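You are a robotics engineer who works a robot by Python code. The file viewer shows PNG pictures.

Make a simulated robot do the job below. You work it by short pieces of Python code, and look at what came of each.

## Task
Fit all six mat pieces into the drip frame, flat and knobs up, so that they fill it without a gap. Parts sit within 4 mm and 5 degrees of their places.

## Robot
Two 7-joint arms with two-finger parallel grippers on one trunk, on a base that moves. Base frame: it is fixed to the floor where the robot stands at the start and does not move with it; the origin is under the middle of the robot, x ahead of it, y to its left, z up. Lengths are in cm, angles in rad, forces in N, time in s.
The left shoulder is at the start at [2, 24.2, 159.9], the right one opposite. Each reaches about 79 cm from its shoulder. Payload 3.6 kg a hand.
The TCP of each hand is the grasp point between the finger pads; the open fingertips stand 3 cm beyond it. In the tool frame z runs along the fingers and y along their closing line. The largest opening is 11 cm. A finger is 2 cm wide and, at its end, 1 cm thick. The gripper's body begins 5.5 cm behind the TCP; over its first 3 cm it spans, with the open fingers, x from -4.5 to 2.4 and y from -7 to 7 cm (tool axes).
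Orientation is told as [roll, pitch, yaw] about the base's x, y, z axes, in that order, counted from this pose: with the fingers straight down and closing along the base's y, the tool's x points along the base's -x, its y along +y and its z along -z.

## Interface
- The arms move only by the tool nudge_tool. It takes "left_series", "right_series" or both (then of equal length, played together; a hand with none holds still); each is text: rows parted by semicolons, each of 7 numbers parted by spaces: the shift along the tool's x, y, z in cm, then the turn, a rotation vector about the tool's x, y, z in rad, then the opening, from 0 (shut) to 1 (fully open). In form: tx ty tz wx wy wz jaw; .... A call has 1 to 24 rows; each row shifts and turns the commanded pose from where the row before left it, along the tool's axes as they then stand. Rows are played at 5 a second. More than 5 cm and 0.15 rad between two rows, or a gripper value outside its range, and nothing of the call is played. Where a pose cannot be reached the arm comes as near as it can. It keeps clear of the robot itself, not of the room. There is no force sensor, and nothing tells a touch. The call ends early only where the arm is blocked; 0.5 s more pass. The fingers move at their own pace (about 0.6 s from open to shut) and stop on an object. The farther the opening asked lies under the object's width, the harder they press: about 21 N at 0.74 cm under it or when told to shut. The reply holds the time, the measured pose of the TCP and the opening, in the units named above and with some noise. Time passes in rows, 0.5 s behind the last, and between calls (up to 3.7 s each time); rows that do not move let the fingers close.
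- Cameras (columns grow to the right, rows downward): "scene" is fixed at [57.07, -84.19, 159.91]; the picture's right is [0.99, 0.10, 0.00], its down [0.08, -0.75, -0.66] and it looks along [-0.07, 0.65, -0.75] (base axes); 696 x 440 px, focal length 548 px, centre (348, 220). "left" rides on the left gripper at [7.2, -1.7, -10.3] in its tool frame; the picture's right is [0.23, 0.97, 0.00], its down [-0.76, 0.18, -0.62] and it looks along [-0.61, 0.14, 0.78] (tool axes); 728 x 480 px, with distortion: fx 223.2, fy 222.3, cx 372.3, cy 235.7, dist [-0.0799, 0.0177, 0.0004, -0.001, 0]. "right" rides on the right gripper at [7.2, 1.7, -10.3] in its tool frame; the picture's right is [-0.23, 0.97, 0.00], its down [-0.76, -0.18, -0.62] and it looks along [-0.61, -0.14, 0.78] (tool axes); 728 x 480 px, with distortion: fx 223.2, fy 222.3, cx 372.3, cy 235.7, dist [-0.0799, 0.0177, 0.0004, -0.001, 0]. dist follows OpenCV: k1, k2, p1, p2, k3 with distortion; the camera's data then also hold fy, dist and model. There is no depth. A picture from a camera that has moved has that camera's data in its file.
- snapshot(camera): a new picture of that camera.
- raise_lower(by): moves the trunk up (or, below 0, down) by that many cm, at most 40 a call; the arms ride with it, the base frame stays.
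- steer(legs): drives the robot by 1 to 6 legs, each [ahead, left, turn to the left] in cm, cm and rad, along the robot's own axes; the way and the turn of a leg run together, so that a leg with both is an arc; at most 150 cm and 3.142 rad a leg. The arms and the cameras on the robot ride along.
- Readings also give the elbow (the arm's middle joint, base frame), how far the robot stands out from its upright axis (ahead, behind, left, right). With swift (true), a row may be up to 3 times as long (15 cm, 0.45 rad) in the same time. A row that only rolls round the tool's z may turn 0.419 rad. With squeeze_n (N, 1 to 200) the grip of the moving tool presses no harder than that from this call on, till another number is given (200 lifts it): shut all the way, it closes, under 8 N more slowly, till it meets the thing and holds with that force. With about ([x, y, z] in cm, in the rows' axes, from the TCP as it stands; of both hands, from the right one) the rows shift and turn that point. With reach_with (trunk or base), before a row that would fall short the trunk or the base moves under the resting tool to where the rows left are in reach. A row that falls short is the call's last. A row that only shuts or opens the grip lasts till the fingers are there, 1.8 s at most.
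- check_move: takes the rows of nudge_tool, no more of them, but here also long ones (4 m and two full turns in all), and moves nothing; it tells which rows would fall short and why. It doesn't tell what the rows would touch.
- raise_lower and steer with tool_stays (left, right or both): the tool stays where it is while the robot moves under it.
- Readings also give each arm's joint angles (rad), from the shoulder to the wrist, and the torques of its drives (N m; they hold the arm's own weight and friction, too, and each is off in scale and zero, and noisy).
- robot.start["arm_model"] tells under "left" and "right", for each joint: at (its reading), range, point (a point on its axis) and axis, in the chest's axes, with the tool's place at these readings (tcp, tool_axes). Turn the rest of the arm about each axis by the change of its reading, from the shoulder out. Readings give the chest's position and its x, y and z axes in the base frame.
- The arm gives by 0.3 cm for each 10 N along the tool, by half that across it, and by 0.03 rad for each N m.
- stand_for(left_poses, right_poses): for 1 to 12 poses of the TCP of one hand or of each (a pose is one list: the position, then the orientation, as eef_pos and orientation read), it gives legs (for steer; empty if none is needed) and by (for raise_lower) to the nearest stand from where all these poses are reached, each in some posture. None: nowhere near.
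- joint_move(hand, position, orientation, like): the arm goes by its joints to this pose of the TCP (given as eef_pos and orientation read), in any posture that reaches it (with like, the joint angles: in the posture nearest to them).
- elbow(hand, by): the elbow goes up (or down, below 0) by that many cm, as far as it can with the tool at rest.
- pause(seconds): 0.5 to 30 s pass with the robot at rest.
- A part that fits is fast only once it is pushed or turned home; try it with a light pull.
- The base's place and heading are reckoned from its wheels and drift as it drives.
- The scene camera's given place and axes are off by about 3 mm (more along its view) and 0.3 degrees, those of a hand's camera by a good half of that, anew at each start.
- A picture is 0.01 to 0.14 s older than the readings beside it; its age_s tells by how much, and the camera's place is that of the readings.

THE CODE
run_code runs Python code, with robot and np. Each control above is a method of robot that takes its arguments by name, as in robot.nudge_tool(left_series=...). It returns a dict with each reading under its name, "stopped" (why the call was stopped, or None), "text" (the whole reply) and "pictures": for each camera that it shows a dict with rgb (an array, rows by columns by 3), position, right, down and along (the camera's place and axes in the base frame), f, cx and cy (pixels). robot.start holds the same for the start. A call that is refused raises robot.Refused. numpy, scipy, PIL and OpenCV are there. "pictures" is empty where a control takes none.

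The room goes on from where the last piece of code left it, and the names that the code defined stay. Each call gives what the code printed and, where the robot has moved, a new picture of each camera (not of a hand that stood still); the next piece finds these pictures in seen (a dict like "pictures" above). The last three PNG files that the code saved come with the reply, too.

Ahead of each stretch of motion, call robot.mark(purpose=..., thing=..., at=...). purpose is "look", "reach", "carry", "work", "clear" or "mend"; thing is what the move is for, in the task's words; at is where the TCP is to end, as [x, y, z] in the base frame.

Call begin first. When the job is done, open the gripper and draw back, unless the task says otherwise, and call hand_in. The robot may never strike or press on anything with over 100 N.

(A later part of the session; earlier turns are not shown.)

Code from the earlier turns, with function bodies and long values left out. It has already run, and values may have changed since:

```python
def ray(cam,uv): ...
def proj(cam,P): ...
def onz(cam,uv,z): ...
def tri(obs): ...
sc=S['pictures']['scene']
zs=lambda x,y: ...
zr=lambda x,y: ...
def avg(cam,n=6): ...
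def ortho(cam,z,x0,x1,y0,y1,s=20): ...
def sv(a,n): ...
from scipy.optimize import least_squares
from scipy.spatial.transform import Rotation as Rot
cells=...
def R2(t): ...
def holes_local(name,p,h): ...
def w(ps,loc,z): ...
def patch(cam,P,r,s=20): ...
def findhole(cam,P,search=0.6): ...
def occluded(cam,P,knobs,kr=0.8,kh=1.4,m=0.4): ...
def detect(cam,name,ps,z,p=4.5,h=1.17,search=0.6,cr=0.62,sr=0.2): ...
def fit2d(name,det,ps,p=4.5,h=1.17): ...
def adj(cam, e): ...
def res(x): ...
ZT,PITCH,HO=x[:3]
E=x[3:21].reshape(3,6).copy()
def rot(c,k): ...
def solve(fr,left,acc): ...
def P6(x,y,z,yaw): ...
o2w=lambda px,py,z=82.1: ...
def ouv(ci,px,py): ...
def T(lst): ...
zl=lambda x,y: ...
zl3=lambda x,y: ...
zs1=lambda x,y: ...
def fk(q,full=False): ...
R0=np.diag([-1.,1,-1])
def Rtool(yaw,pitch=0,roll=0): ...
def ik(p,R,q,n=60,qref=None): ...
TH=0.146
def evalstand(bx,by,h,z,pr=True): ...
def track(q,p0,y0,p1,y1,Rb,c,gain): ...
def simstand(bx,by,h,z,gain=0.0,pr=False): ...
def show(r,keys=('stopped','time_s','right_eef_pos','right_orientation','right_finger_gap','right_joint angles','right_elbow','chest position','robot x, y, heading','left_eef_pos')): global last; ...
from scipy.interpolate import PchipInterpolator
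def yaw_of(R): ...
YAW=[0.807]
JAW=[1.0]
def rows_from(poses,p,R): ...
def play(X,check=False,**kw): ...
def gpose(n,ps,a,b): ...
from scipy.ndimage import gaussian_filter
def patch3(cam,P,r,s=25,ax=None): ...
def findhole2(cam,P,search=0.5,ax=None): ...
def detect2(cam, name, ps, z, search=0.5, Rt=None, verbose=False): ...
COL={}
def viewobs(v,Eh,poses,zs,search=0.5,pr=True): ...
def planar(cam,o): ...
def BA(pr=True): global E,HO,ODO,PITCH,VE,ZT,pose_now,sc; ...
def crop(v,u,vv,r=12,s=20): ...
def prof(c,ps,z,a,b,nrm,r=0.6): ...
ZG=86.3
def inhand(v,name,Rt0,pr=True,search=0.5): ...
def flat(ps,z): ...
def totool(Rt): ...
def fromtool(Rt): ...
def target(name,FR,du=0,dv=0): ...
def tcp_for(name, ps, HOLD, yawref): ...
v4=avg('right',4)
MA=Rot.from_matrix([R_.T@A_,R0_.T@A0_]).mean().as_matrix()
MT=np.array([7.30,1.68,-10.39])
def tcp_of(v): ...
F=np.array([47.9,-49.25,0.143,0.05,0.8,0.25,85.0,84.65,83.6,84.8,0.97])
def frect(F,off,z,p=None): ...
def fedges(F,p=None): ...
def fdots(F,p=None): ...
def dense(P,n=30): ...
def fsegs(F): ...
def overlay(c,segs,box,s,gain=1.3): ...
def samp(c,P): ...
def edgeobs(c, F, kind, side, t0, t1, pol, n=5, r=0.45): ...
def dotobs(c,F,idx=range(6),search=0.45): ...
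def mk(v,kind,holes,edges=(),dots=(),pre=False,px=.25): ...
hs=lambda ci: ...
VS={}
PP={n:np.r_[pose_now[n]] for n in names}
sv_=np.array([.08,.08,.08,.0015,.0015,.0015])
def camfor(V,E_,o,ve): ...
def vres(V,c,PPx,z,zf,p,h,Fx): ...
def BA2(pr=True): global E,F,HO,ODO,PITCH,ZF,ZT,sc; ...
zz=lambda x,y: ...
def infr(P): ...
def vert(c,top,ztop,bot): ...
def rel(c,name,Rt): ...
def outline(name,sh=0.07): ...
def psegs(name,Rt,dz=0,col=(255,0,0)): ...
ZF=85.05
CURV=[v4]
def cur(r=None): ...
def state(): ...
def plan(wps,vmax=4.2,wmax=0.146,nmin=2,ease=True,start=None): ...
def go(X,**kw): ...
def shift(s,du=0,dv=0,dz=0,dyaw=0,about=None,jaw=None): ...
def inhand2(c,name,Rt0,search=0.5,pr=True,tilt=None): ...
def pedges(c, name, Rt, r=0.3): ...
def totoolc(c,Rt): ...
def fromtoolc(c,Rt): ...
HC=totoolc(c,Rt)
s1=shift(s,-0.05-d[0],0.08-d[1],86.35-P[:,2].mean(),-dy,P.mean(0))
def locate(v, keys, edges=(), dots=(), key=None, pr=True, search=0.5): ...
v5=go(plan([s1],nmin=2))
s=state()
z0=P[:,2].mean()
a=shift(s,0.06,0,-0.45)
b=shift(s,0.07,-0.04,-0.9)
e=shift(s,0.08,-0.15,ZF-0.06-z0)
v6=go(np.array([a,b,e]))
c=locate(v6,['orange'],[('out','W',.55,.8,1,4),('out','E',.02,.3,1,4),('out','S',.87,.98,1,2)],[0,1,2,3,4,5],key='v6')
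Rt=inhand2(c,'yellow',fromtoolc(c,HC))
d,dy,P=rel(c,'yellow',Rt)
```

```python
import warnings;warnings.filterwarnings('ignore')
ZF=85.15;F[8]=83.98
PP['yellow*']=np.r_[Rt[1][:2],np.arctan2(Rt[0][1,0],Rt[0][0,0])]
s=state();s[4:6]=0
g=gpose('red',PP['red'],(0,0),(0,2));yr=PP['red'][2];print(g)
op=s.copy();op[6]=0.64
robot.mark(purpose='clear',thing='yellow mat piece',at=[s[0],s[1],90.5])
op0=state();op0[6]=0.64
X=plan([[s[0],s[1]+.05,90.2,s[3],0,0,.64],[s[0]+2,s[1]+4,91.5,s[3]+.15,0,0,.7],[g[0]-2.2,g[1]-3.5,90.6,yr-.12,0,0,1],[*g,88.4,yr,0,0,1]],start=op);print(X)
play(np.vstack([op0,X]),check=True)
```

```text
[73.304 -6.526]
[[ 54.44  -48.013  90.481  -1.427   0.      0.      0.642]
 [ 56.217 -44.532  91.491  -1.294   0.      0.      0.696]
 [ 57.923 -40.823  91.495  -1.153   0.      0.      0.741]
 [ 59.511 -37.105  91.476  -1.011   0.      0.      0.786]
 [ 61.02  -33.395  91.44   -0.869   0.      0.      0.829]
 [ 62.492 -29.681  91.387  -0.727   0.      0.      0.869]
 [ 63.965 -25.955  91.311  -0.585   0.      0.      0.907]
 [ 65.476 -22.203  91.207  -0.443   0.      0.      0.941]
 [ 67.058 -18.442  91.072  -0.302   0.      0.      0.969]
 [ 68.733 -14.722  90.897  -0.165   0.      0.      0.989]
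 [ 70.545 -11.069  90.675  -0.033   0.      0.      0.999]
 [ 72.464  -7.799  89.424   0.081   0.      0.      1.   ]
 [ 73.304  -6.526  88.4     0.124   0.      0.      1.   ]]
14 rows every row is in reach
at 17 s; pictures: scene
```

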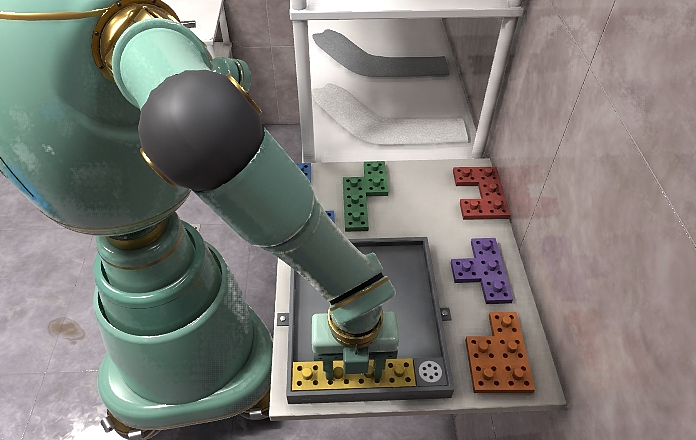

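```python
def release(name,jaw,dz=2.6):
    s=state();o=s.copy();o[6]=jaw;u=shift(o,0,0,dz)
    robot.mark(purpose='clear',thing=name+' mat piece',at=list(u[:3]))
    return go(np.array([o,shift(o,0,0,dz*.4),u]))
v7=release('yellow',0.64)
s=state()
robot.mark(purpose='reach',thing='red mat piece',at=[*g,ZG])
X=plan([[s[0]+2,s[1]+4,91.5,s[3]+.15,0,0,.7],[g[0]-2.2,g[1]-3.5,90.6,yr-.12,0,0,1],[*g,88.4,yr,0,0,1]])
v8=go(X)
c=locate(v7,['orange','yellow*'],[('out','W',.5,.8,1,4),('out','E',.02,.3,1,4),('out','S',.1,.98,1,1)][:2],[0,1,2,3,4,5],key='v7')
c=locate(v8,['red','purple','orange'],key='v8')
def toolpose_true(c):
    # TCP in the world as the located camera tells it
    A=np.c_[c['right'],c['down'],c['along']];Rm=Rot.from_rotvec(E[1][3:]).as_matrix();A0=A@Rm.T;pos=c['position']-A0@E[1][:3];R=A0@MA.T
    return pos-R@MT,R
p,R=toolpose_true(c);print(p,Rot.from_matrix(R@R0).as_euler('xyz'))
Rt=inhand2(c,'red',flat(PP['red'],ZT),tilt=.002)
K=np.c_[np.array(cells['red'])*PITCH,np.zeros(5)]@Rt[0].T+Rt[1];print('knobs in tool',(K-p)@R)
sv(overlay(c,psegs('red',Rt),(230,90,530,300),5,1.3),'z.png')
```

```text
stopped None | time_s 18.4 | right_eef_pos [54.44, -48.08, 90.68] | right_orientation [-0.002, 0.001, -1.433] | right_finger_gap 7.09 | right_joint angles [0.735, 2.199, -1.719, 2.047, 1.906, -0.586, 2.08] | right_elbow [40.6, -52.54, 134.28] | chest position [8.84, -11.63, 122.07] | robot x, y, heading [5.92, -14.85, 0.809] | left_eef_pos [23.49, 7.61, 77.21] | 
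tcp [ 54.335 -48.203  90.65   -1.434  -0.002  -0.001   0.64 ] err [-0.038  0.008 -0.034 -0.002  0.003  0.001]
stopped None | time_s 21.5 | right_eef_pos [73.31, -6.27, 88.4] | right_orientation [-0.004, 0.008, 0.129] | right_finger_gap 10.88 | right_joint angles [1.028, 0.894, -0.946, 1.248, 1.759, -1.847, 1.501] | right_elbow [56.53, -29.81, 110.04] | chest position [8.87, -11.64, 122.11] | robot x, y, heading [5.92, -14.85, 0.809] | left_eef_pos [23.51, 7.61, 77.21] | 
tcp [73.193 -6.317 88.539  0.129 -0.004  0.007  1.   ] err [-0.112  0.21   0.139  0.005 -0.004  0.007]
located {'orange': 6, 'yellow*': 13} edges 4 ve [ 0.148  0.088 -0.181 -0.242 -0.381 -0.312] rms 1.08 world shift [0.152 0.031 0.196]
located {'red': 10, 'purple': 12, 'orange': 7} edges 0 ve [-0.172 -0.026  0.023  0.108  0.021  0.03 ] rms 0.53 world shift [-0.023 -0.17  -0.033]
[73.16  -6.483 88.498] [-0.003  0.008  0.129]
red holes 10 edges 6 rms px 0.17 t [ 73.855 -10.976  83.355] tilt [ 0.    -0.001] yaw 0.1235
knobs in tool [[-0.151 -4.528  5.157]
 [-4.636 -4.551  5.123]
 [-4.659 -0.066  5.104]
 [-4.683  4.418  5.085]
 [-0.198  4.442  5.118]]
at 21 s; pictures: scene, right, z.png
```

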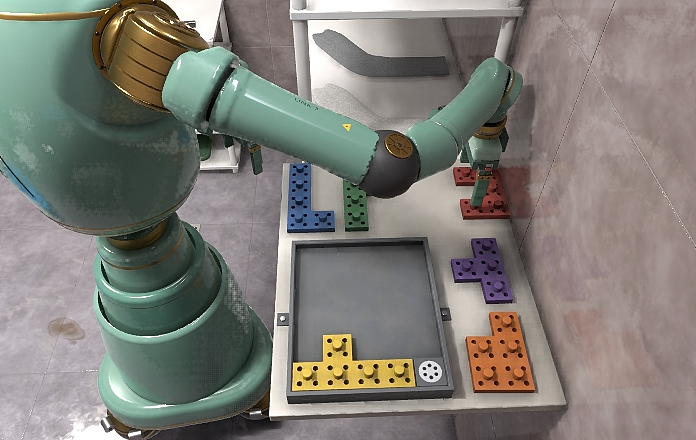

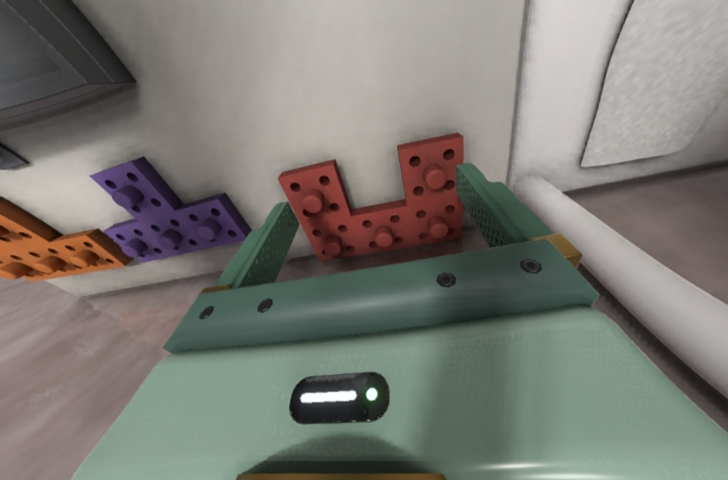

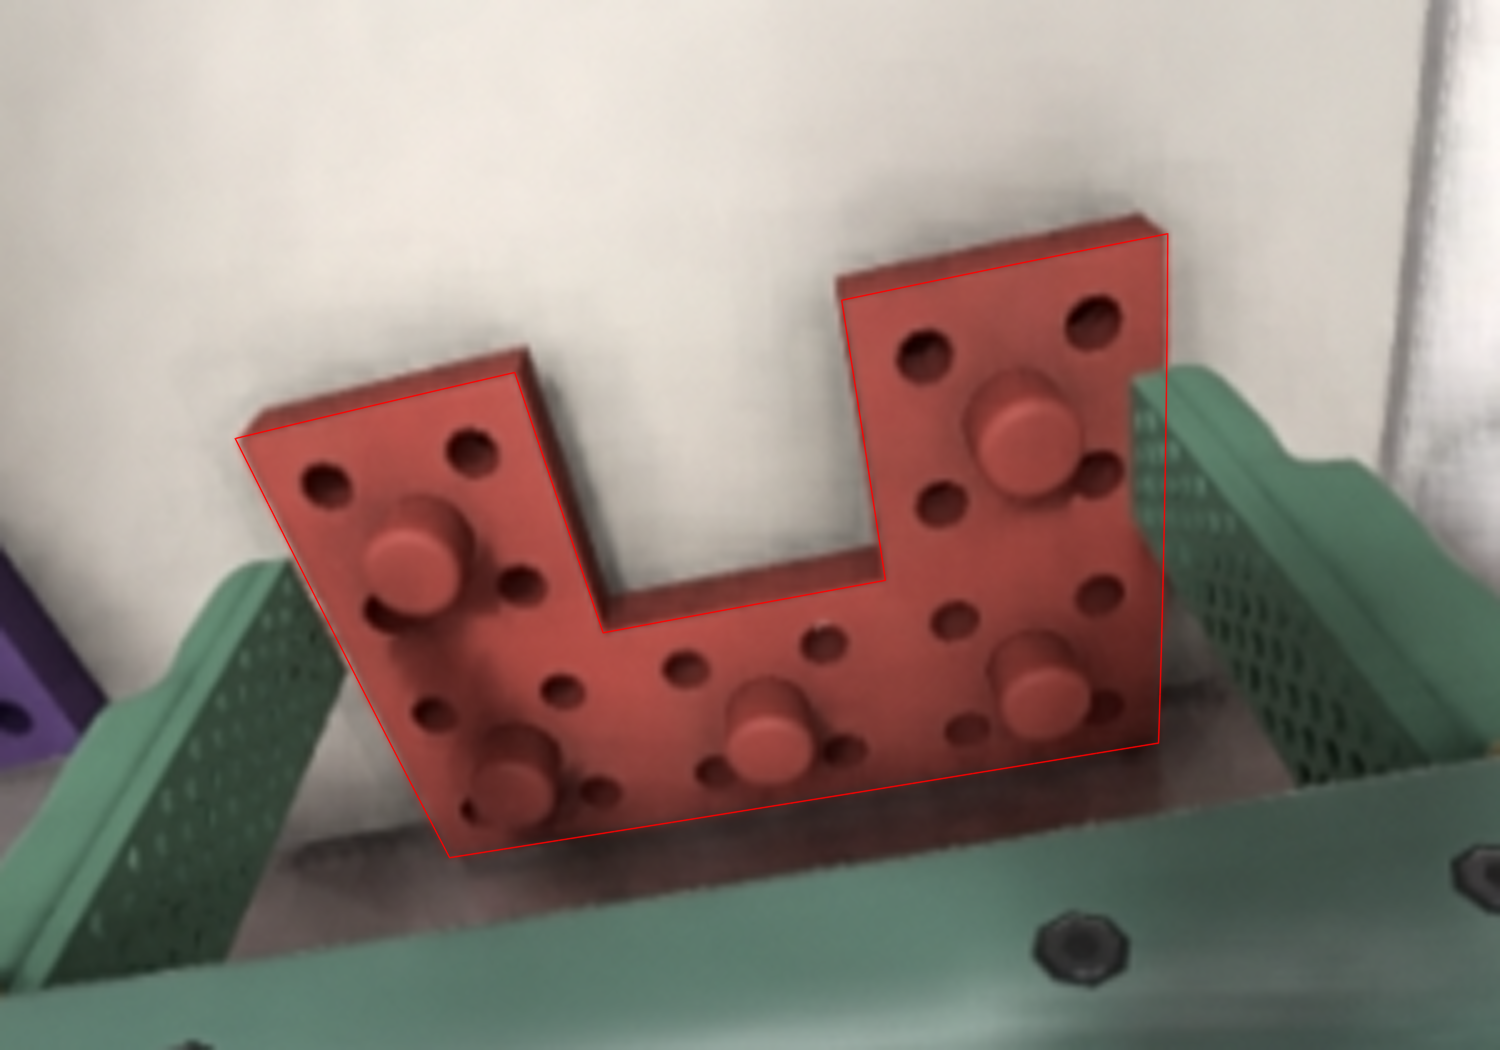

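```python
def cam2tool(Pc):
    Rm=Rot.from_rotvec(E[1][3:]).as_matrix();return (np.atleast_2d(Pc)@Rm.T+E[1][:3])@MA.T+MT
def knobs_tool(HCx,name): return cam2tool(np.c_[np.array(cells[name])*PITCH,np.zeros(len(cells[name]))]@HCx[0].T+HCx[1])
print(knobs_tool(HC,'yellow'))
print(knobs_tool(totoolc(c,Rt),'red'))
```

```text
[[-0.021 -6.76   2.975]
 [-0.011 -2.275  2.973]
 [ 4.474 -2.286  2.979]
 [-0.001  2.209  2.972]
 [ 0.009  6.694  2.97 ]]
[[-0.151 -4.528  5.157]
 [-4.636 -4.551  5.123]
 [-4.659 -0.066  5.104]
 [-4.683  4.418  5.085]
 [-0.198  4.442  5.118]]
at 21 s; pictures: none, as the robot has not moved
```

```python
def grasp_target(c,name,Rt,a,b,zoff=2.99):
    p,R=toolpose_true(c);s=state();K=np.c_[np.array([a,b])*PITCH,np.zeros(2)]@Rt[0].T+Rt[1];m=K.mean(0);d=K[1]-K[0]
    o=Rot.from_matrix(R@R0).as_euler('xyz');yaw=np.arctan2(d[1],d[0])-np.pi/2;yaw+=np.pi*np.round((o[2]-yaw)/np.pi)
    tgt=m-Rtool(yaw)@[0,-0.033,zoff];e=s.copy();e[:3]+=tgt-p;e[3]+=yaw-o[2];e[4]-=o[0]*.8;e[5]-=o[1]*.8
    print('move',e-s);return e
e=grasp_target(c,'red',Rt,(0,0),(0,2));s=state()
a=e.copy();a[2]=s[2]-0.7;b=e.copy();b[2]=s[2]-1.6;cl=e.copy();cl[6]=0
robot.mark(purpose='reach',thing='red mat piece',at=list(e[:3]))
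v9=go(np.array([a,b,e,e,cl]))
c=locate(v9,['purple','orange'],key='v9')
Rt=inhand2(c,'red',Rt);HC=totoolc(c,Rt);print(knobs_tool(HC,'red'))
sv(overlay(c,psegs('red',Rt),(230,90,530,300),5,1.3),'z.png')
```

```text
move [ 0.139 -0.009 -2.149 -0.005  0.003 -0.006  0.   ]
stopped None | time_s 23.4 | right_eef_pos [73.49, -6.29, 86.33] | right_orientation [0.002, 0.001, 0.119] | right_finger_gap 10.35 | right_joint angles [0.998, 0.871, -0.941, 1.204, 1.705, -1.777, 1.454] | right_elbow [56.34, -29.19, 109.38] | chest position [8.86, -11.63, 122.1] | robot x, y, heading [5.92, -14.85, 0.809] | left_eef_pos [23.46, 7.51, 77.15] | 
tcp [73.57  -6.365 86.404  0.117  0.004 -0.003  0.   ] err [ 0.239 -0.039  0.014 -0.007  0.005 -0.003]
located {'purple': 12, 'orange': 4} edges 0 ve [-0.114 -0.057 -0.136  0.152  0.115 -0.031] rms 0.61 world shift [-0.142 -0.099  0.07 ]
red holes 9 edges 12 rms px 0.17 t [ 73.892 -10.944  83.347] tilt [-0.004 -0.007] yaw 0.124
[[ 0.059 -4.535  3.095]
 [-4.425 -4.507  3.078]
 [-4.398 -0.022  3.069]
 [-4.37   4.462  3.06 ]
 [ 0.115  4.435  3.077]]
at 23 s; pictures: scene, right, z.png
```

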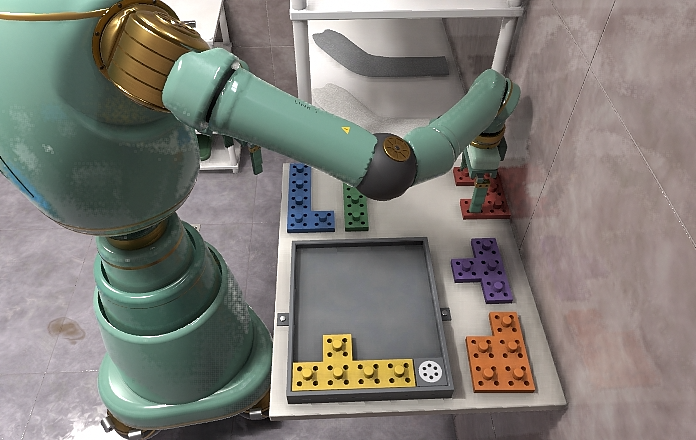

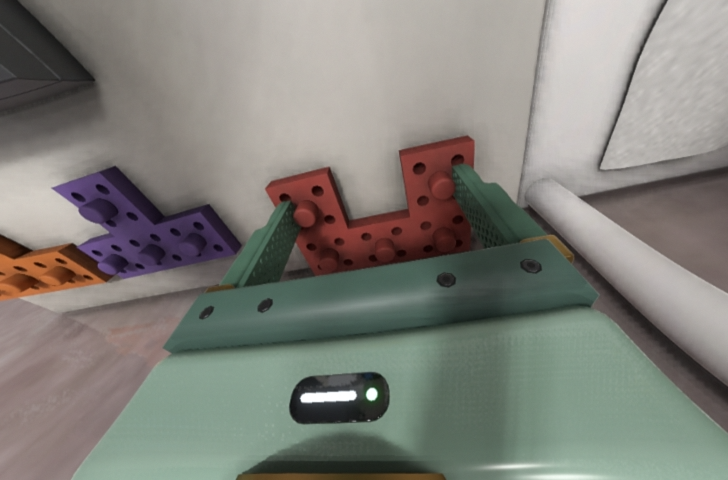

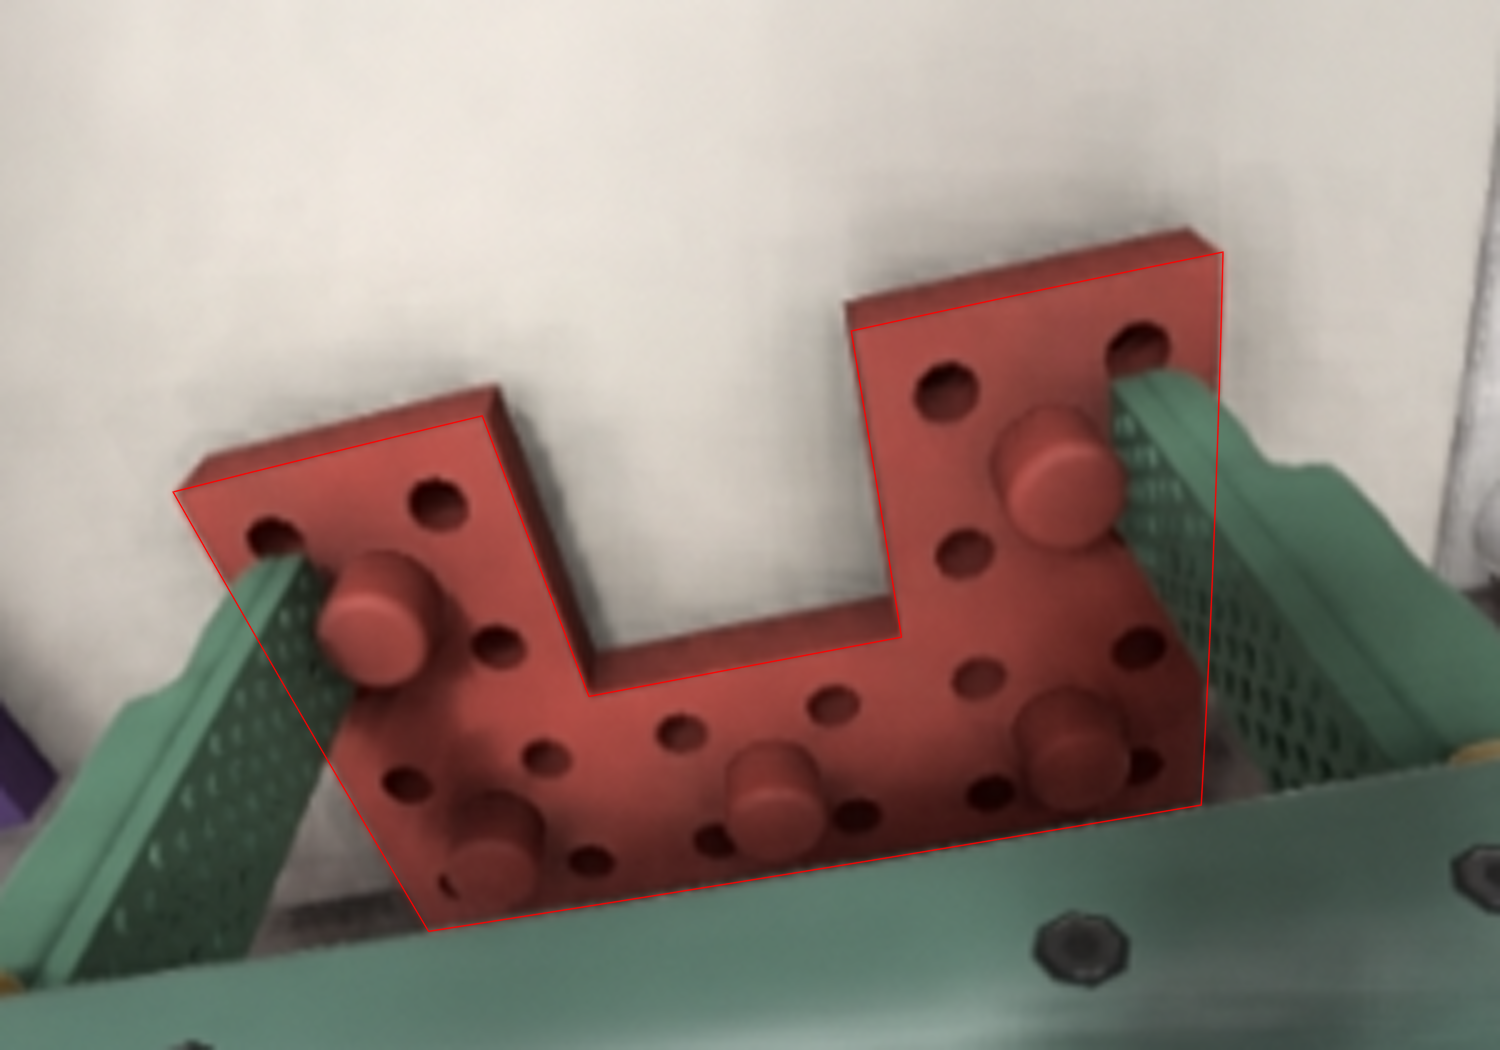

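```python
def hold_tool(HCx):
    Rm=Rot.from_rotvec(E[1][3:]).as_matrix();return MA@Rm@HCx[0],cam2tool(HCx[1])[0]
tp,ty=tcp_for('red',target('red',F),hold_tool(HC),TH-np.pi/2);print(tp,ty)
robot.mark(purpose='carry',thing='red mat piece',at=[*tp,88.2])
s=state()
v10=go(np.array([shift(s,-.35,0,.6),shift(s,-1.8,-.3,2.0),shift(s,-3.5,-1.2,3.0)]))
c=locate(v10,['purple','orange'],key='v10')
Rt=inhand2(c,'red',fromtoolc(c,HC));HC2=totoolc(c,Rt);print(knobs_tool(HC2,'red'))
```

```text
[ 59.925 -38.365] -1.4349672719646573
stopped None | time_s 24.5 | right_eef_pos [70.35, -8.15, 89.2] | right_orientation [0.002, 0.003, 0.119] | right_finger_gap 10.35 | right_joint angles [0.967, 1.011, -0.946, 1.47, 1.792, -1.833, 1.618] | right_elbow [56.3, -33.54, 110.86] | chest position [8.76, -11.63, 122.05] | robot x, y, heading [5.92, -14.85, 0.809] | left_eef_pos [23.48, 7.52, 77.15] | 
tcp [70.249 -8.19  89.407  0.117  0.003 -0.002  0.   ] err [-0.026 -0.141  0.002  0.    -0.     0.001]
located {'purple': 10, 'orange': 11} edges 0 ve [-0.047  0.002  0.024  0.103  0.161  0.024] rms 0.48 world shift [ 0.011 -0.049 -0.017]
red holes 10 edges 14 rms px 0.15 t [ 70.729 -12.705  86.285] tilt [-0.001 -0.005] yaw 0.1243
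[[ 0.058 -4.528  3.074]
 [-4.427 -4.499  3.072]
 [-4.398 -0.014  3.073]
 [-4.369  4.47   3.075]
 [ 0.116  4.441  3.077]]
at 24 s; pictures: scene, right
```

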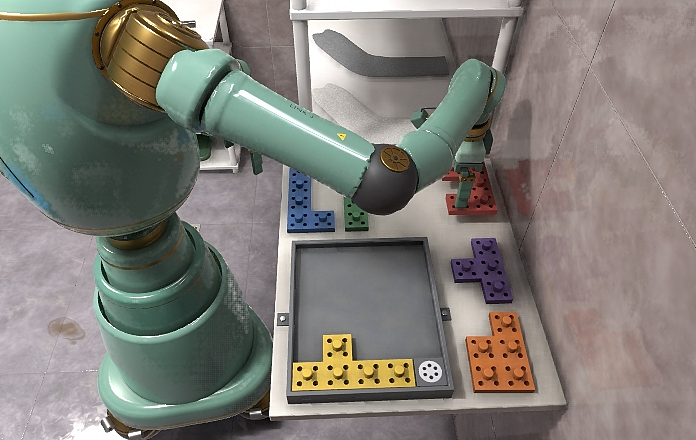

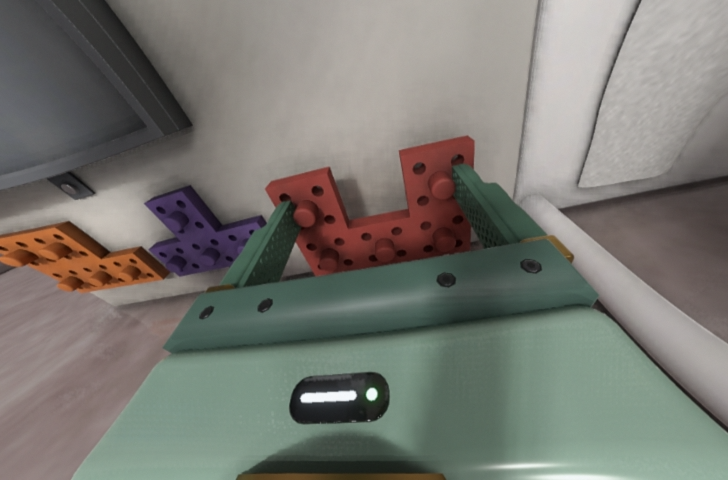

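```python
HC=HC2
def hover_target(c,name,du,dv,zbot,yawref):
    # state (in the terms of the present readings) that puts the held piece over its place
    tp,ty=tcp_for(name,target(name,F,du,dv),hold_tool(HC),yawref)
    p,R=toolpose_true(c);s=state();o=Rot.from_matrix(R@R0).as_euler('xyz')
    dyaw=(s[3]-o[2]+np.pi)%(2*np.pi)-np.pi
    z=zbot+1.17+knobs_tool(HC,name)[:,2].mean()
    return np.array([*(np.r_[tp,z]+s[:3]-p),ty+dyaw,0,0,0.])
e=hover_target(c,'red',-0.05,0.35,85.45,TH-np.pi/2);s=state();print(e)
X=plan([[s[0]-1.8,s[1]-3.8,90.8,s[3]-.12,0,0,0],[e[0]+.6,e[1]+3.5,90.7,e[3]+.1,0,0,0],e]);print(X)
v11=go(X)
EDG_S=[('out','W',.35,.75,1,4),('out','E',.25,.6,1,4)]
c=locate(v11,['orange','purple','yellow*'],EDG_S,key='v11')
Rt=inhand2(c,'red',fromtoolc(c,HC));d,dy,P=rel(c,'red',Rt)
sv(overlay(c,fsegs(F)+psegs('red',Rt)+psegs('yellow',flat(PP['yellow*'],ZF),0,(0,0,255)),(0,0,728,310),2.4,1.1),'z.png')
```

```text
[ 59.816 -37.999  89.719  -1.436   0.      0.      0.   ]
[[ 69.307 -10.12   90.272   0.06    0.001  -0.001   0.   ]
 [ 67.87  -13.388  90.8    -0.063   0.      0.      0.   ]
 [ 66.744 -16.052  90.799  -0.197   0.      0.      0.   ]
 [ 65.793 -18.28   90.797  -0.331   0.      0.      0.   ]
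 [ 64.959 -20.254  90.793  -0.465   0.      0.      0.   ]
 [ 64.206 -22.095  90.788  -0.599   0.      0.      0.   ]
 [ 63.506 -23.904  90.78   -0.734   0.      0.      0.   ]
 [ 62.839 -25.77   90.77   -0.868   0.      0.      0.   ]
 [ 62.182 -27.794  90.756  -1.002   0.      0.      0.   ]
 [ 61.512 -30.102  90.738  -1.136   0.      0.      0.   ]
 [ 60.797 -32.877  90.715  -1.27    0.      0.      0.   ]
 [ 60.073 -36.371  90.267  -1.393   0.      0.      0.   ]
 [ 59.816 -37.999  89.719  -1.436   0.      0.      0.   ]]
stopped None | time_s 27.5 | right_eef_pos [59.71, -38.08, 89.36] | right_orientation [0.001, -0.003, -1.43] | right_finger_gap 10.35 | right_joint angles [0.613, 1.983, -1.367, 2.04, 1.772, -0.792, 2.552] | right_elbow [46.11, -50.64, 130.75] | chest position [8.74, -11.66, 122.09] | robot x, y, heading [5.92, -14.85, 0.809] | left_eef_pos [23.47, 7.51, 77.15] | 
tcp [ 59.767 -38.137  89.477  -1.432   0.003  -0.006   0.   ] err [-0.049 -0.139 -0.242  0.005  0.003 -0.006]
located {'orange': 10, 'purple': 1, 'yellow*': 1} edges 3 ve [ 0.075  0.078 -0.039 -0.069 -0.283 -0.388] rms 0.66 world shift [ 0.072 -0.042  0.08 ]
red holes 10 edges 14 rms px 0.27 t [ 55.298 -38.779  86.436] tilt [-0.001  0.021] yaw -1.426
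red offset u,v [-0.097  0.17 ] yaw 0.0028 z [86.436 86.528 86.521 86.513 86.421]
at 27 s; pictures: scene, right, z.png
```

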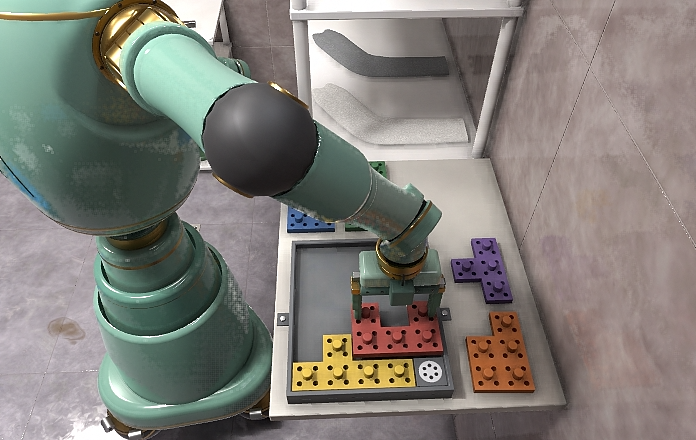

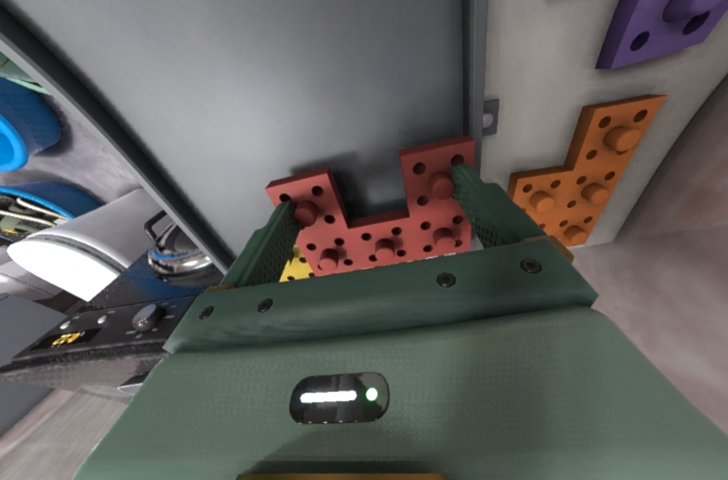

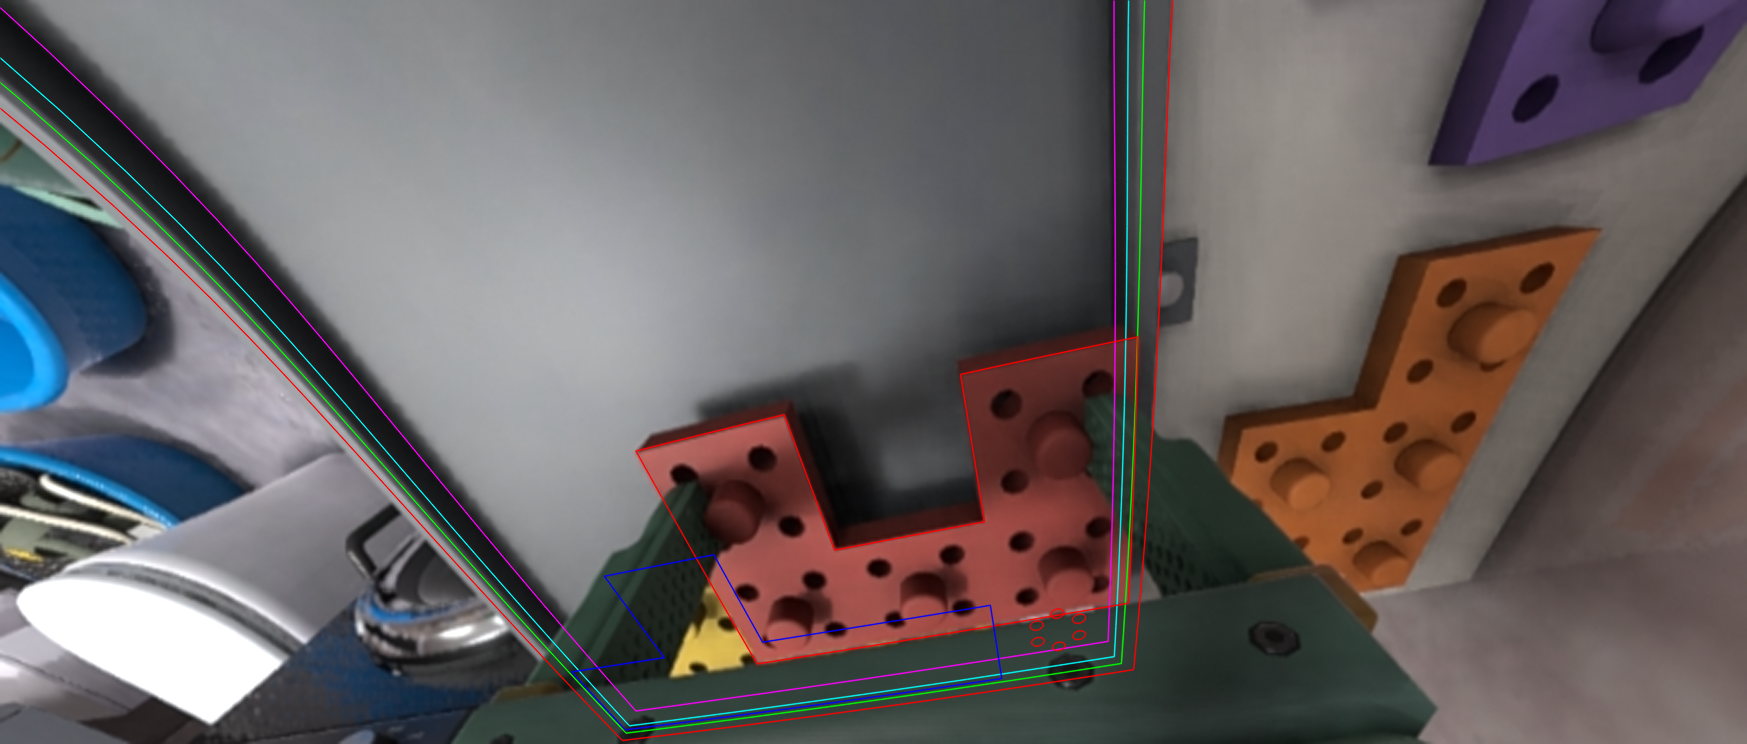

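```python
def addscene(key,keys,s=None):
    s=s or avg('scene',4);c=dict(sc);c['rgb']=s['rgb'];H=[]
    for k in keys:
        d=detect(c,k.rstrip('*'),PP[k],ZF if k.endswith('*') else ZT,PITCH,HO,search=.35)
        if len(d)<3: continue
        ps,e=fit2d(k.rstrip('*'),d,PP[k],PITCH,HO);print(k,'scene diff',ps-PP[k],len(d))
        H+=[(k,i,uv) for (i,uv,_),ee in zip(d,e) if ee<.12]
    if key: VS[key]=mk(s,0,H,pre=True,px=.15)
    return c
cs11=addscene('s11',['yellow*'])
c=locate(v11,['orange','purple'],[('cht','W',.35,.8,1,5),('out','E',.55,.7,1,3),('out','E',.37,.44,1,1)],key='v11')
BA2()
c=VS['v11']['c']
Rt=inhand2(c,'red',fromtoolc(c,HC));d,dy,P=rel(c,'red',Rt)
rel(c,'red',fromtoolc(c,HC))
def scene_check(cs_,name,Rt):
    c=dict(sc);c['rgb']=cs_['rgb'];ps=np.r_[Rt[1][:2],np.arctan2(Rt[0][1,0],Rt[0][0,0])];z=(np.c_[np.array(cells[name])*PITCH,np.zeros(len(cells[name]))]@Rt[0].T+Rt[1])[:,2].mean()
    d=detect(c,name,ps,z,PITCH,HO,search=.4)
    if len(d)<3: print('scene: too few');return
    ps2,e=fit2d(name,d,ps,PITCH,HO);print('scene',len(d),np.median(e).round(3),end=' ');return rel(c,name,flat(ps2,z))
scene_check(cs11,'red',Rt);rel(c,'yellow',flat(PP['yellow*'],ZF))
```

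```text
yellow* scene diff [ 0.03  -0.127  0.001] 14
located {'orange': 10, 'purple': 1} edges 8 ve [ 0.044  0.005  0.023 -0.029 -0.067  0.004] rms 0.45 world shift [ 0.042 -0.023 -0.015]
ZT,ZF,p,h [83.274 84.843  4.492  1.158] [0.162 0.162 0.009 0.003] rms 0.55
E [ 0.065  0.027  0.469 -0.273  0.182 -0.133] sd [0.047 0.093 0.127 0.074 0.118 0.141] odo [ 0.09   0.053 -0.002]
F [ 47.789 -49.101   0.142   0.06    0.777   0.23   85.     84.85   83.98   84.926   0.947] [0.06  0.068 0.002 0.    0.009 0.    0.161 0.    0.    0.161 0.005]
{'blue': array([ 41.196, -17.802,   0.144]), 'green': array([ 51.85 , -16.254,   0.144]), 'yellow': array([ 66.945, -14.065,   0.144]), 'red': array([ 73.896, -10.919,   0.124]), 'purple': array([ 76.997, -29.584,   0.147]), 'orange': array([ 74.311, -45.596,   0.106]), 'yellow*': array([ 47.659, -49.154,  -1.431])}
sc [-0. -0. -0.  0.  0.  0.] 0.63
r0 [ 0.006  0.03  -0.04  -0.084  0.06   0.013] 0.63
l0 [ 0.  0. -0.  0. -0.  0.] 0.47
v1 [ 0.116  0.059  0.011 -0.106 -0.083 -0.078] 0.53
v2 [ 0.014  0.109  0.029 -0.006 -0.019 -0.144] 0.56
v3 [ 0.004 -0.04  -0.036  0.069  0.026  0.042] 0.51
v4 [-0.02  -0.096  0.165 -0.039 -0.028 -0.011] 0.42
v5 [-0.054 -0.027 -0.074 -0.011  0.01   0.11 ] 0.49
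v6 [-0.01   0.007 -0.033  0.028 -0.021  0.082] 0.29
v7 [ 0.088  0.044 -0.043 -0.085 -0.059  0.017] 0.63
v8 [-0.111 -0.025  0.058  0.054 -0.008  0.009] 0.49
v9 [-0.054 -0.055 -0.09   0.095  0.063 -0.025] 0.57
v10 [ 0.007 -0.004  0.055  0.054  0.131 -0.004] 0.47
v11 [ 0.027  0.004  0.047 -0.036 -0.028 -0.046] 0.39
s11 [0. 0. 0. 0. 0. 0.] 0.42
red holes 10 edges 14 rms px 0.27 t [ 55.304 -38.768  86.248] tilt [-0.005  0.02 ] yaw -1.4274
red offset u,v [-0.078  0.185] yaw 0.0012 z [86.248 86.342 86.353 86.364 86.27 ]
red offset u,v [-0.054  0.211] yaw 0.0038 z [86.33  86.36  86.37  86.38  86.351]
scene 10 0.016 red offset u,v [-0.092  0.168] yaw 0.0026 z [86.315 86.315 86.315 86.315 86.315]
yellow offset u,v [-0.134 -0.046] yaw -0.002 z [84.843 84.843 84.843 84.843 84.843]
at 27 s; pictures: none, as the robot has not moved
```

```python
F[7]=F[6]-.23;F[8]=ZF-1.17
s=state();cen=P.mean(0);z0=86.33
a=shift(s,0.03,0,-0.55,-.001,cen);b=shift(s,0.05,-0.05,-1.1,-.002,cen);e=shift(s,0.09,-0.26,ZF-0.08-z0,-.002,cen)
v12=go(np.array([a,b,e]))
c=locate(v12,['orange','purple'],[('cht','W',.35,.8,1,5),('out','E',.55,.66,1,3)],key='v12')
Rt=inhand2(c,'red',fromtoolc(c,HC));d,dy,P=rel(c,'red',Rt);print(totoolc(c,Rt)[1]-HC[1])
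cs12=addscene(None,['yellow*']);scene_check(cs12,'red',Rt)
sv(overlay(cs12,[],(280,290,470,410),8,1.1),'z.png')
```

```text
stopped None | time_s 28.4 | right_eef_pos [60.02, -38.16, 87.99] | right_orientation [0.001, -0.001, -1.43] | right_finger_gap 10.35 | right_joint angles [0.602, 1.944, -1.384, 2.009, 1.74, -0.763, 2.555] | right_elbow [46.71, -50.2, 129.79] | chest position [8.74, -11.67, 122.09] | robot x, y, heading [5.92, -14.85, 0.809] | left_eef_pos [23.47, 7.5, 77.16] | 
tcp [ 59.909 -38.282  87.986  -1.432   0.002  -0.001   0.   ] err [ 0.011  0.099  0.076  0.001 -0.001  0.004]
located {'orange': 10, 'purple': 1} edges 7 ve [ 0.014 -0.005 -0.033 -0.048  0.08   0.03 ] rms 0.4 world shift [0.016 0.023 0.022]
red holes 10 edges 12 rms px 0.23 t [ 55.447 -38.844  84.884] tilt [ 0.    -0.001] yaw -1.4264
red offset u,v [0.055 0.093] yaw 0.0022 z [84.884 84.878 84.877 84.876 84.882]
[-0.017  0.011  0.02 ]
yellow* scene diff [ 0.002 -0.004  0.001] 16
scene 8 0.015 red offset u,v [0.046 0.083] yaw 0.0017 z [84.879 84.879 84.879 84.879 84.879]
at 28 s; pictures: scene, right, z.png
```

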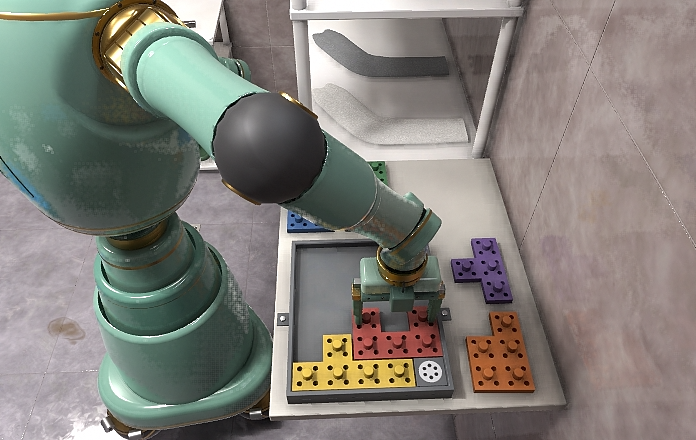

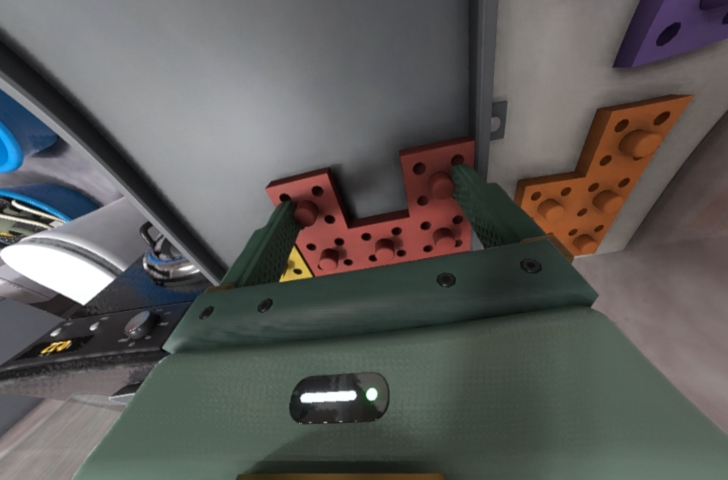

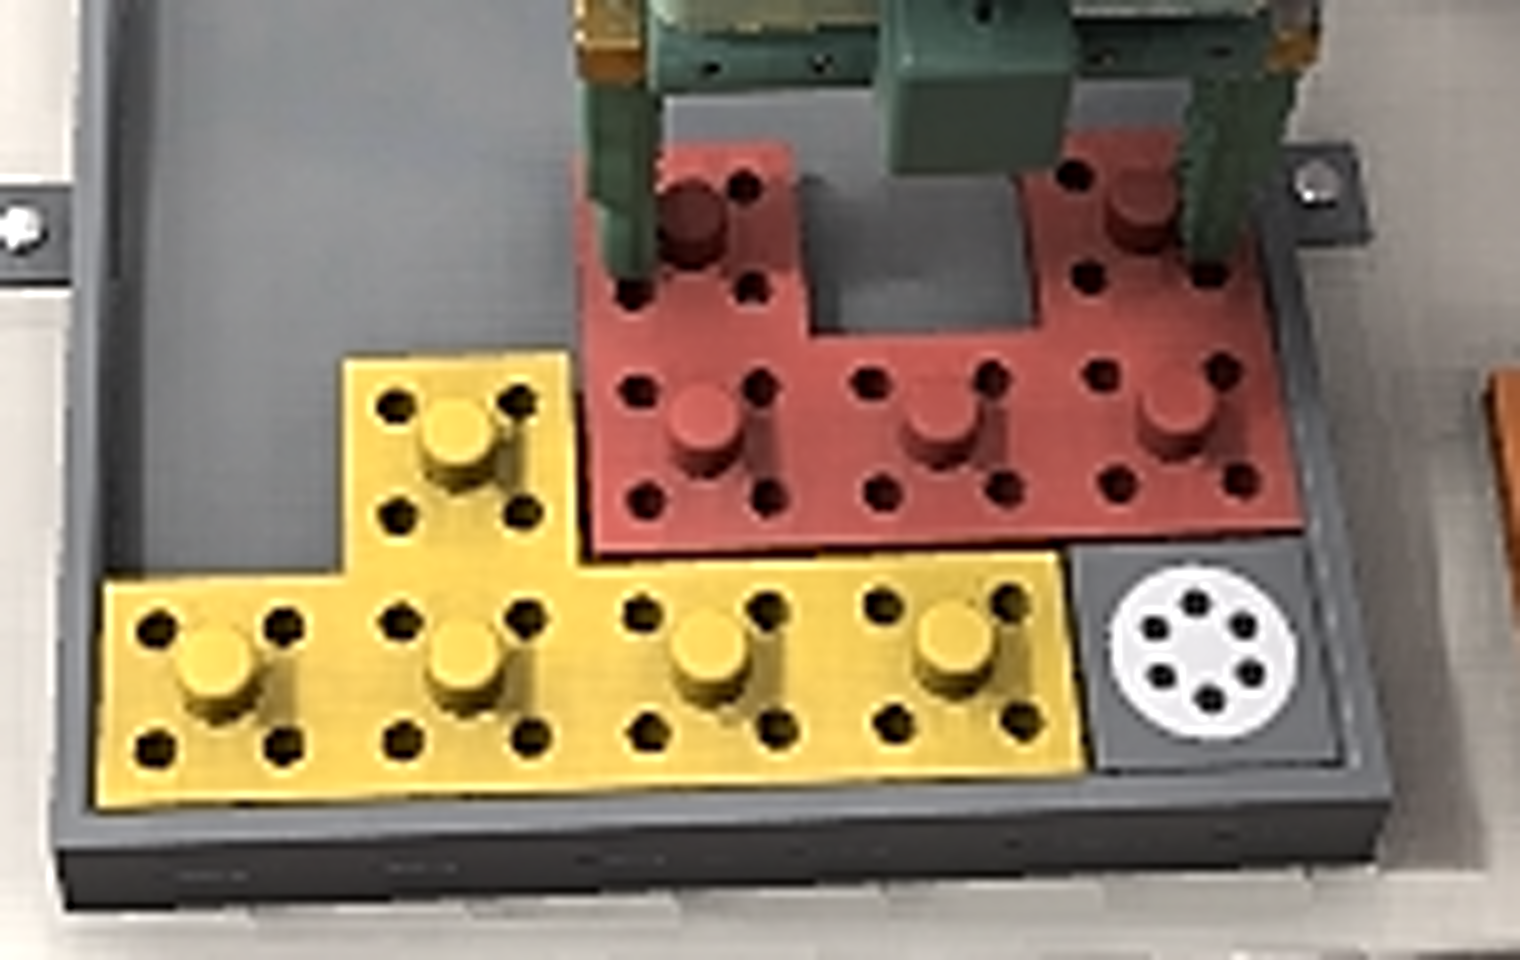

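```python
s=state()
robot.mark(purpose='carry',thing='red mat piece',at=list(shift(s,-.04,-.27)[:3]))
v13=go(np.array([shift(s,-.04,-.27,0.02)]))
cs13=addscene(None,['yellow*']);Rt2=(Rt[0],Rt[1]+[0,-.2,-.03]);d,dy,P=scene_check(cs13,'red',Rt2)
PP['red*']=target('red',F,*d)
v14=release('red',1.0)
cs14=addscene('s14',['yellow*','red*'])
```

```text
stopped None | time_s 28.9 | right_eef_pos [60.02, -38.38, 87.96] | right_orientation [0.003, -0.001, -1.43] | right_finger_gap 10.35 | right_joint angles [0.602, 1.946, -1.389, 2.005, 1.742, -0.756, 2.545] | right_elbow [46.71, -50.2, 129.79] | chest position [8.72, -11.66, 122.09] | robot x, y, heading [5.92, -14.85, 0.809] | left_eef_pos [23.45, 7.51, 77.16] | 
tcp [ 59.923 -38.286  87.996  -1.432   0.005  -0.002   0.   ] err [ 0.015  0.27  -0.01   0.     0.003 -0.001]
yellow* scene diff [ 0.002 -0.004  0.001] 16
scene 10 0.015 red offset u,v [ 0.05  -0.071] yaw 0.0034 z [84.849 84.849 84.849 84.849 84.849]
stopped None | time_s 30.2 | right_eef_pos [59.96, -38.34, 90.66] | right_orientation [0.002, -0.002, -1.434] | right_finger_gap 11.02 | right_joint angles [0.609, 2.018, -1.349, 2.049, 1.819, -0.798, 2.519] | right_elbow [45.65, -50.79, 131.88] | chest position [8.72, -11.66, 122.09] | robot x, y, heading [5.92, -14.85, 0.809] | left_eef_pos [23.46, 7.5, 77.15] | 
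tcp [ 59.907 -38.417  90.742  -1.436   0.006  -0.002   1.   ] err [-0.016 -0.131  0.145 -0.004  0.001  0.001]
yellow* scene diff [ 0.002 -0.004  0.001] 16
red* scene diff [ 0.005  0.008 -0.   ] 12
at 30 s; pictures: scene, right
```

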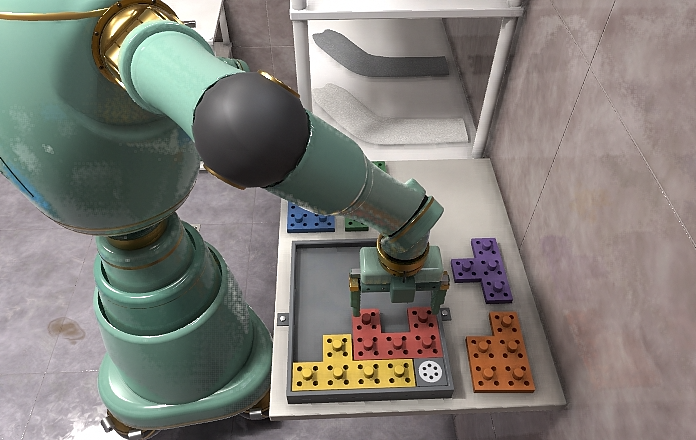

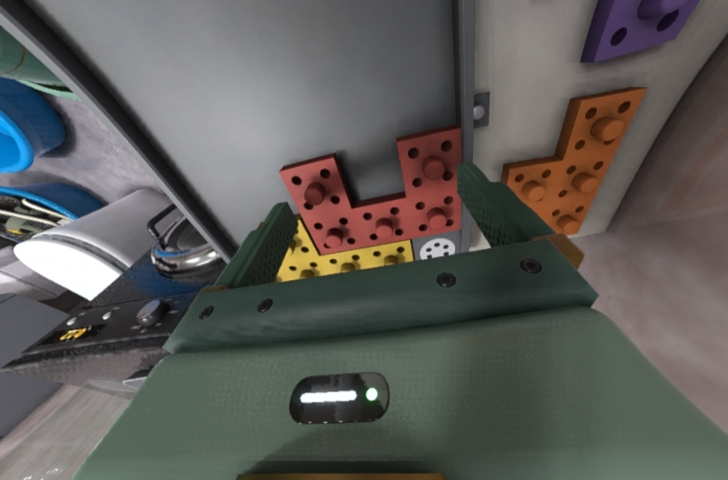

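```python
c=locate(v14,['orange','purple','red*','yellow*'],[('cht','W',.35,.8,1,5),('out','E',.55,.66,1,3)],key='v14')
def reach_target(c,name,a,b,yawref,z=88.4,jaw=.68):
    p,R=toolpose_true(c);s=state();g=gpose(name,PP[name],a,b);d=R2(PP[name][2])@(np.array(b)-a);yaw=np.arctan2(d[1],d[0])-np.pi/2;yaw+=np.pi*np.round((yawref-yaw)/np.pi)
    o=Rot.from_matrix(R@R0).as_euler('xyz');dyaw=(s[3]-o[2]+np.pi)%(2*np.pi)-np.pi
    return np.array([*(np.r_[g,z]+s[:3]-p),yaw+dyaw,0,0,jaw])
e=reach_target(c,'orange',(0,1),(1,1),-1.4);s=state();print(e)
robot.mark(purpose='reach',thing='orange mat piece',at=[e[0],e[1],ZG])
X=plan([[e[0]-5,e[1]+.8,90.6,e[3],0,0,.68],e],vmax=3.8);print(X)
v15=go(X)
c=locate(v15,['orange','purple','red*','yellow*'],key='v15')
Rt=inhand2(c,'orange',flat(PP['orange'],ZT),tilt=.002);print(knobs_tool(totoolc(c,Rt),'orange'))
```

```text
located {'orange': 10, 'purple': 1, 'red*': 14, 'yellow*': 7} edges 7 ve [-0.014  0.024  0.08  -0.039 -0.018 -0.001] rms 0.53 world shift [-0.02  -0.067 -0.047]
[ 76.092 -40.821  88.444  -1.465   0.      0.      0.68 ]
[[ 61.893 -38.686  90.738  -1.444   0.004  -0.001   0.913]
 [ 65.2   -39.149  90.714  -1.455   0.002  -0.001   0.787]
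 [ 68.504 -39.631  90.663  -1.463   0.     -0.      0.703]
 [ 71.8   -40.129  90.52   -1.465   0.      0.      0.68 ]
 [ 74.815 -40.61   89.207  -1.465   0.      0.      0.68 ]
 [ 76.092 -40.821  88.444  -1.465   0.      0.      0.68 ]]
stopped None | time_s 31.9 | right_eef_pos [75.93, -40.82, 88.17] | right_orientation [-0.004, 0.0, -1.46] | right_finger_gap 7.5 | right_joint angles [0.648, 1.611, -1.115, 1.236, 2.161, -1.22, 2.169] | right_elbow [51.42, -47.5, 121.25] | chest position [8.73, -11.67, 122.09] | robot x, y, heading [5.92, -14.85, 0.809] | left_eef_pos [23.46, 7.5, 77.16] | 
tcp [ 75.862 -40.898  88.277  -1.463  -0.005   0.002   0.68 ] err [-0.23  -0.078 -0.167  0.002 -0.005  0.002]
located {'orange': 15, 'purple': 0, 'red*': 14, 'yellow*': 13} edges 0 ve [-0.018 -0.036 -0.078 -0.09   0.196  0.161] rms 0.71 world shift [-0.009  0.079  0.039]
orange holes 15 edges 21 rms px 0.21 t [ 74.304 -45.585  83.27 ] tilt [-0.002 -0.001] yaw 0.104
[[-4.557 -2.062  5.057]
 [-4.574  2.43   5.036]
 [-0.065 -2.045  5.054]
 [-0.081  2.447  5.033]
 [ 4.411  2.463  5.03 ]]
at 32 s; pictures: scene, right
```

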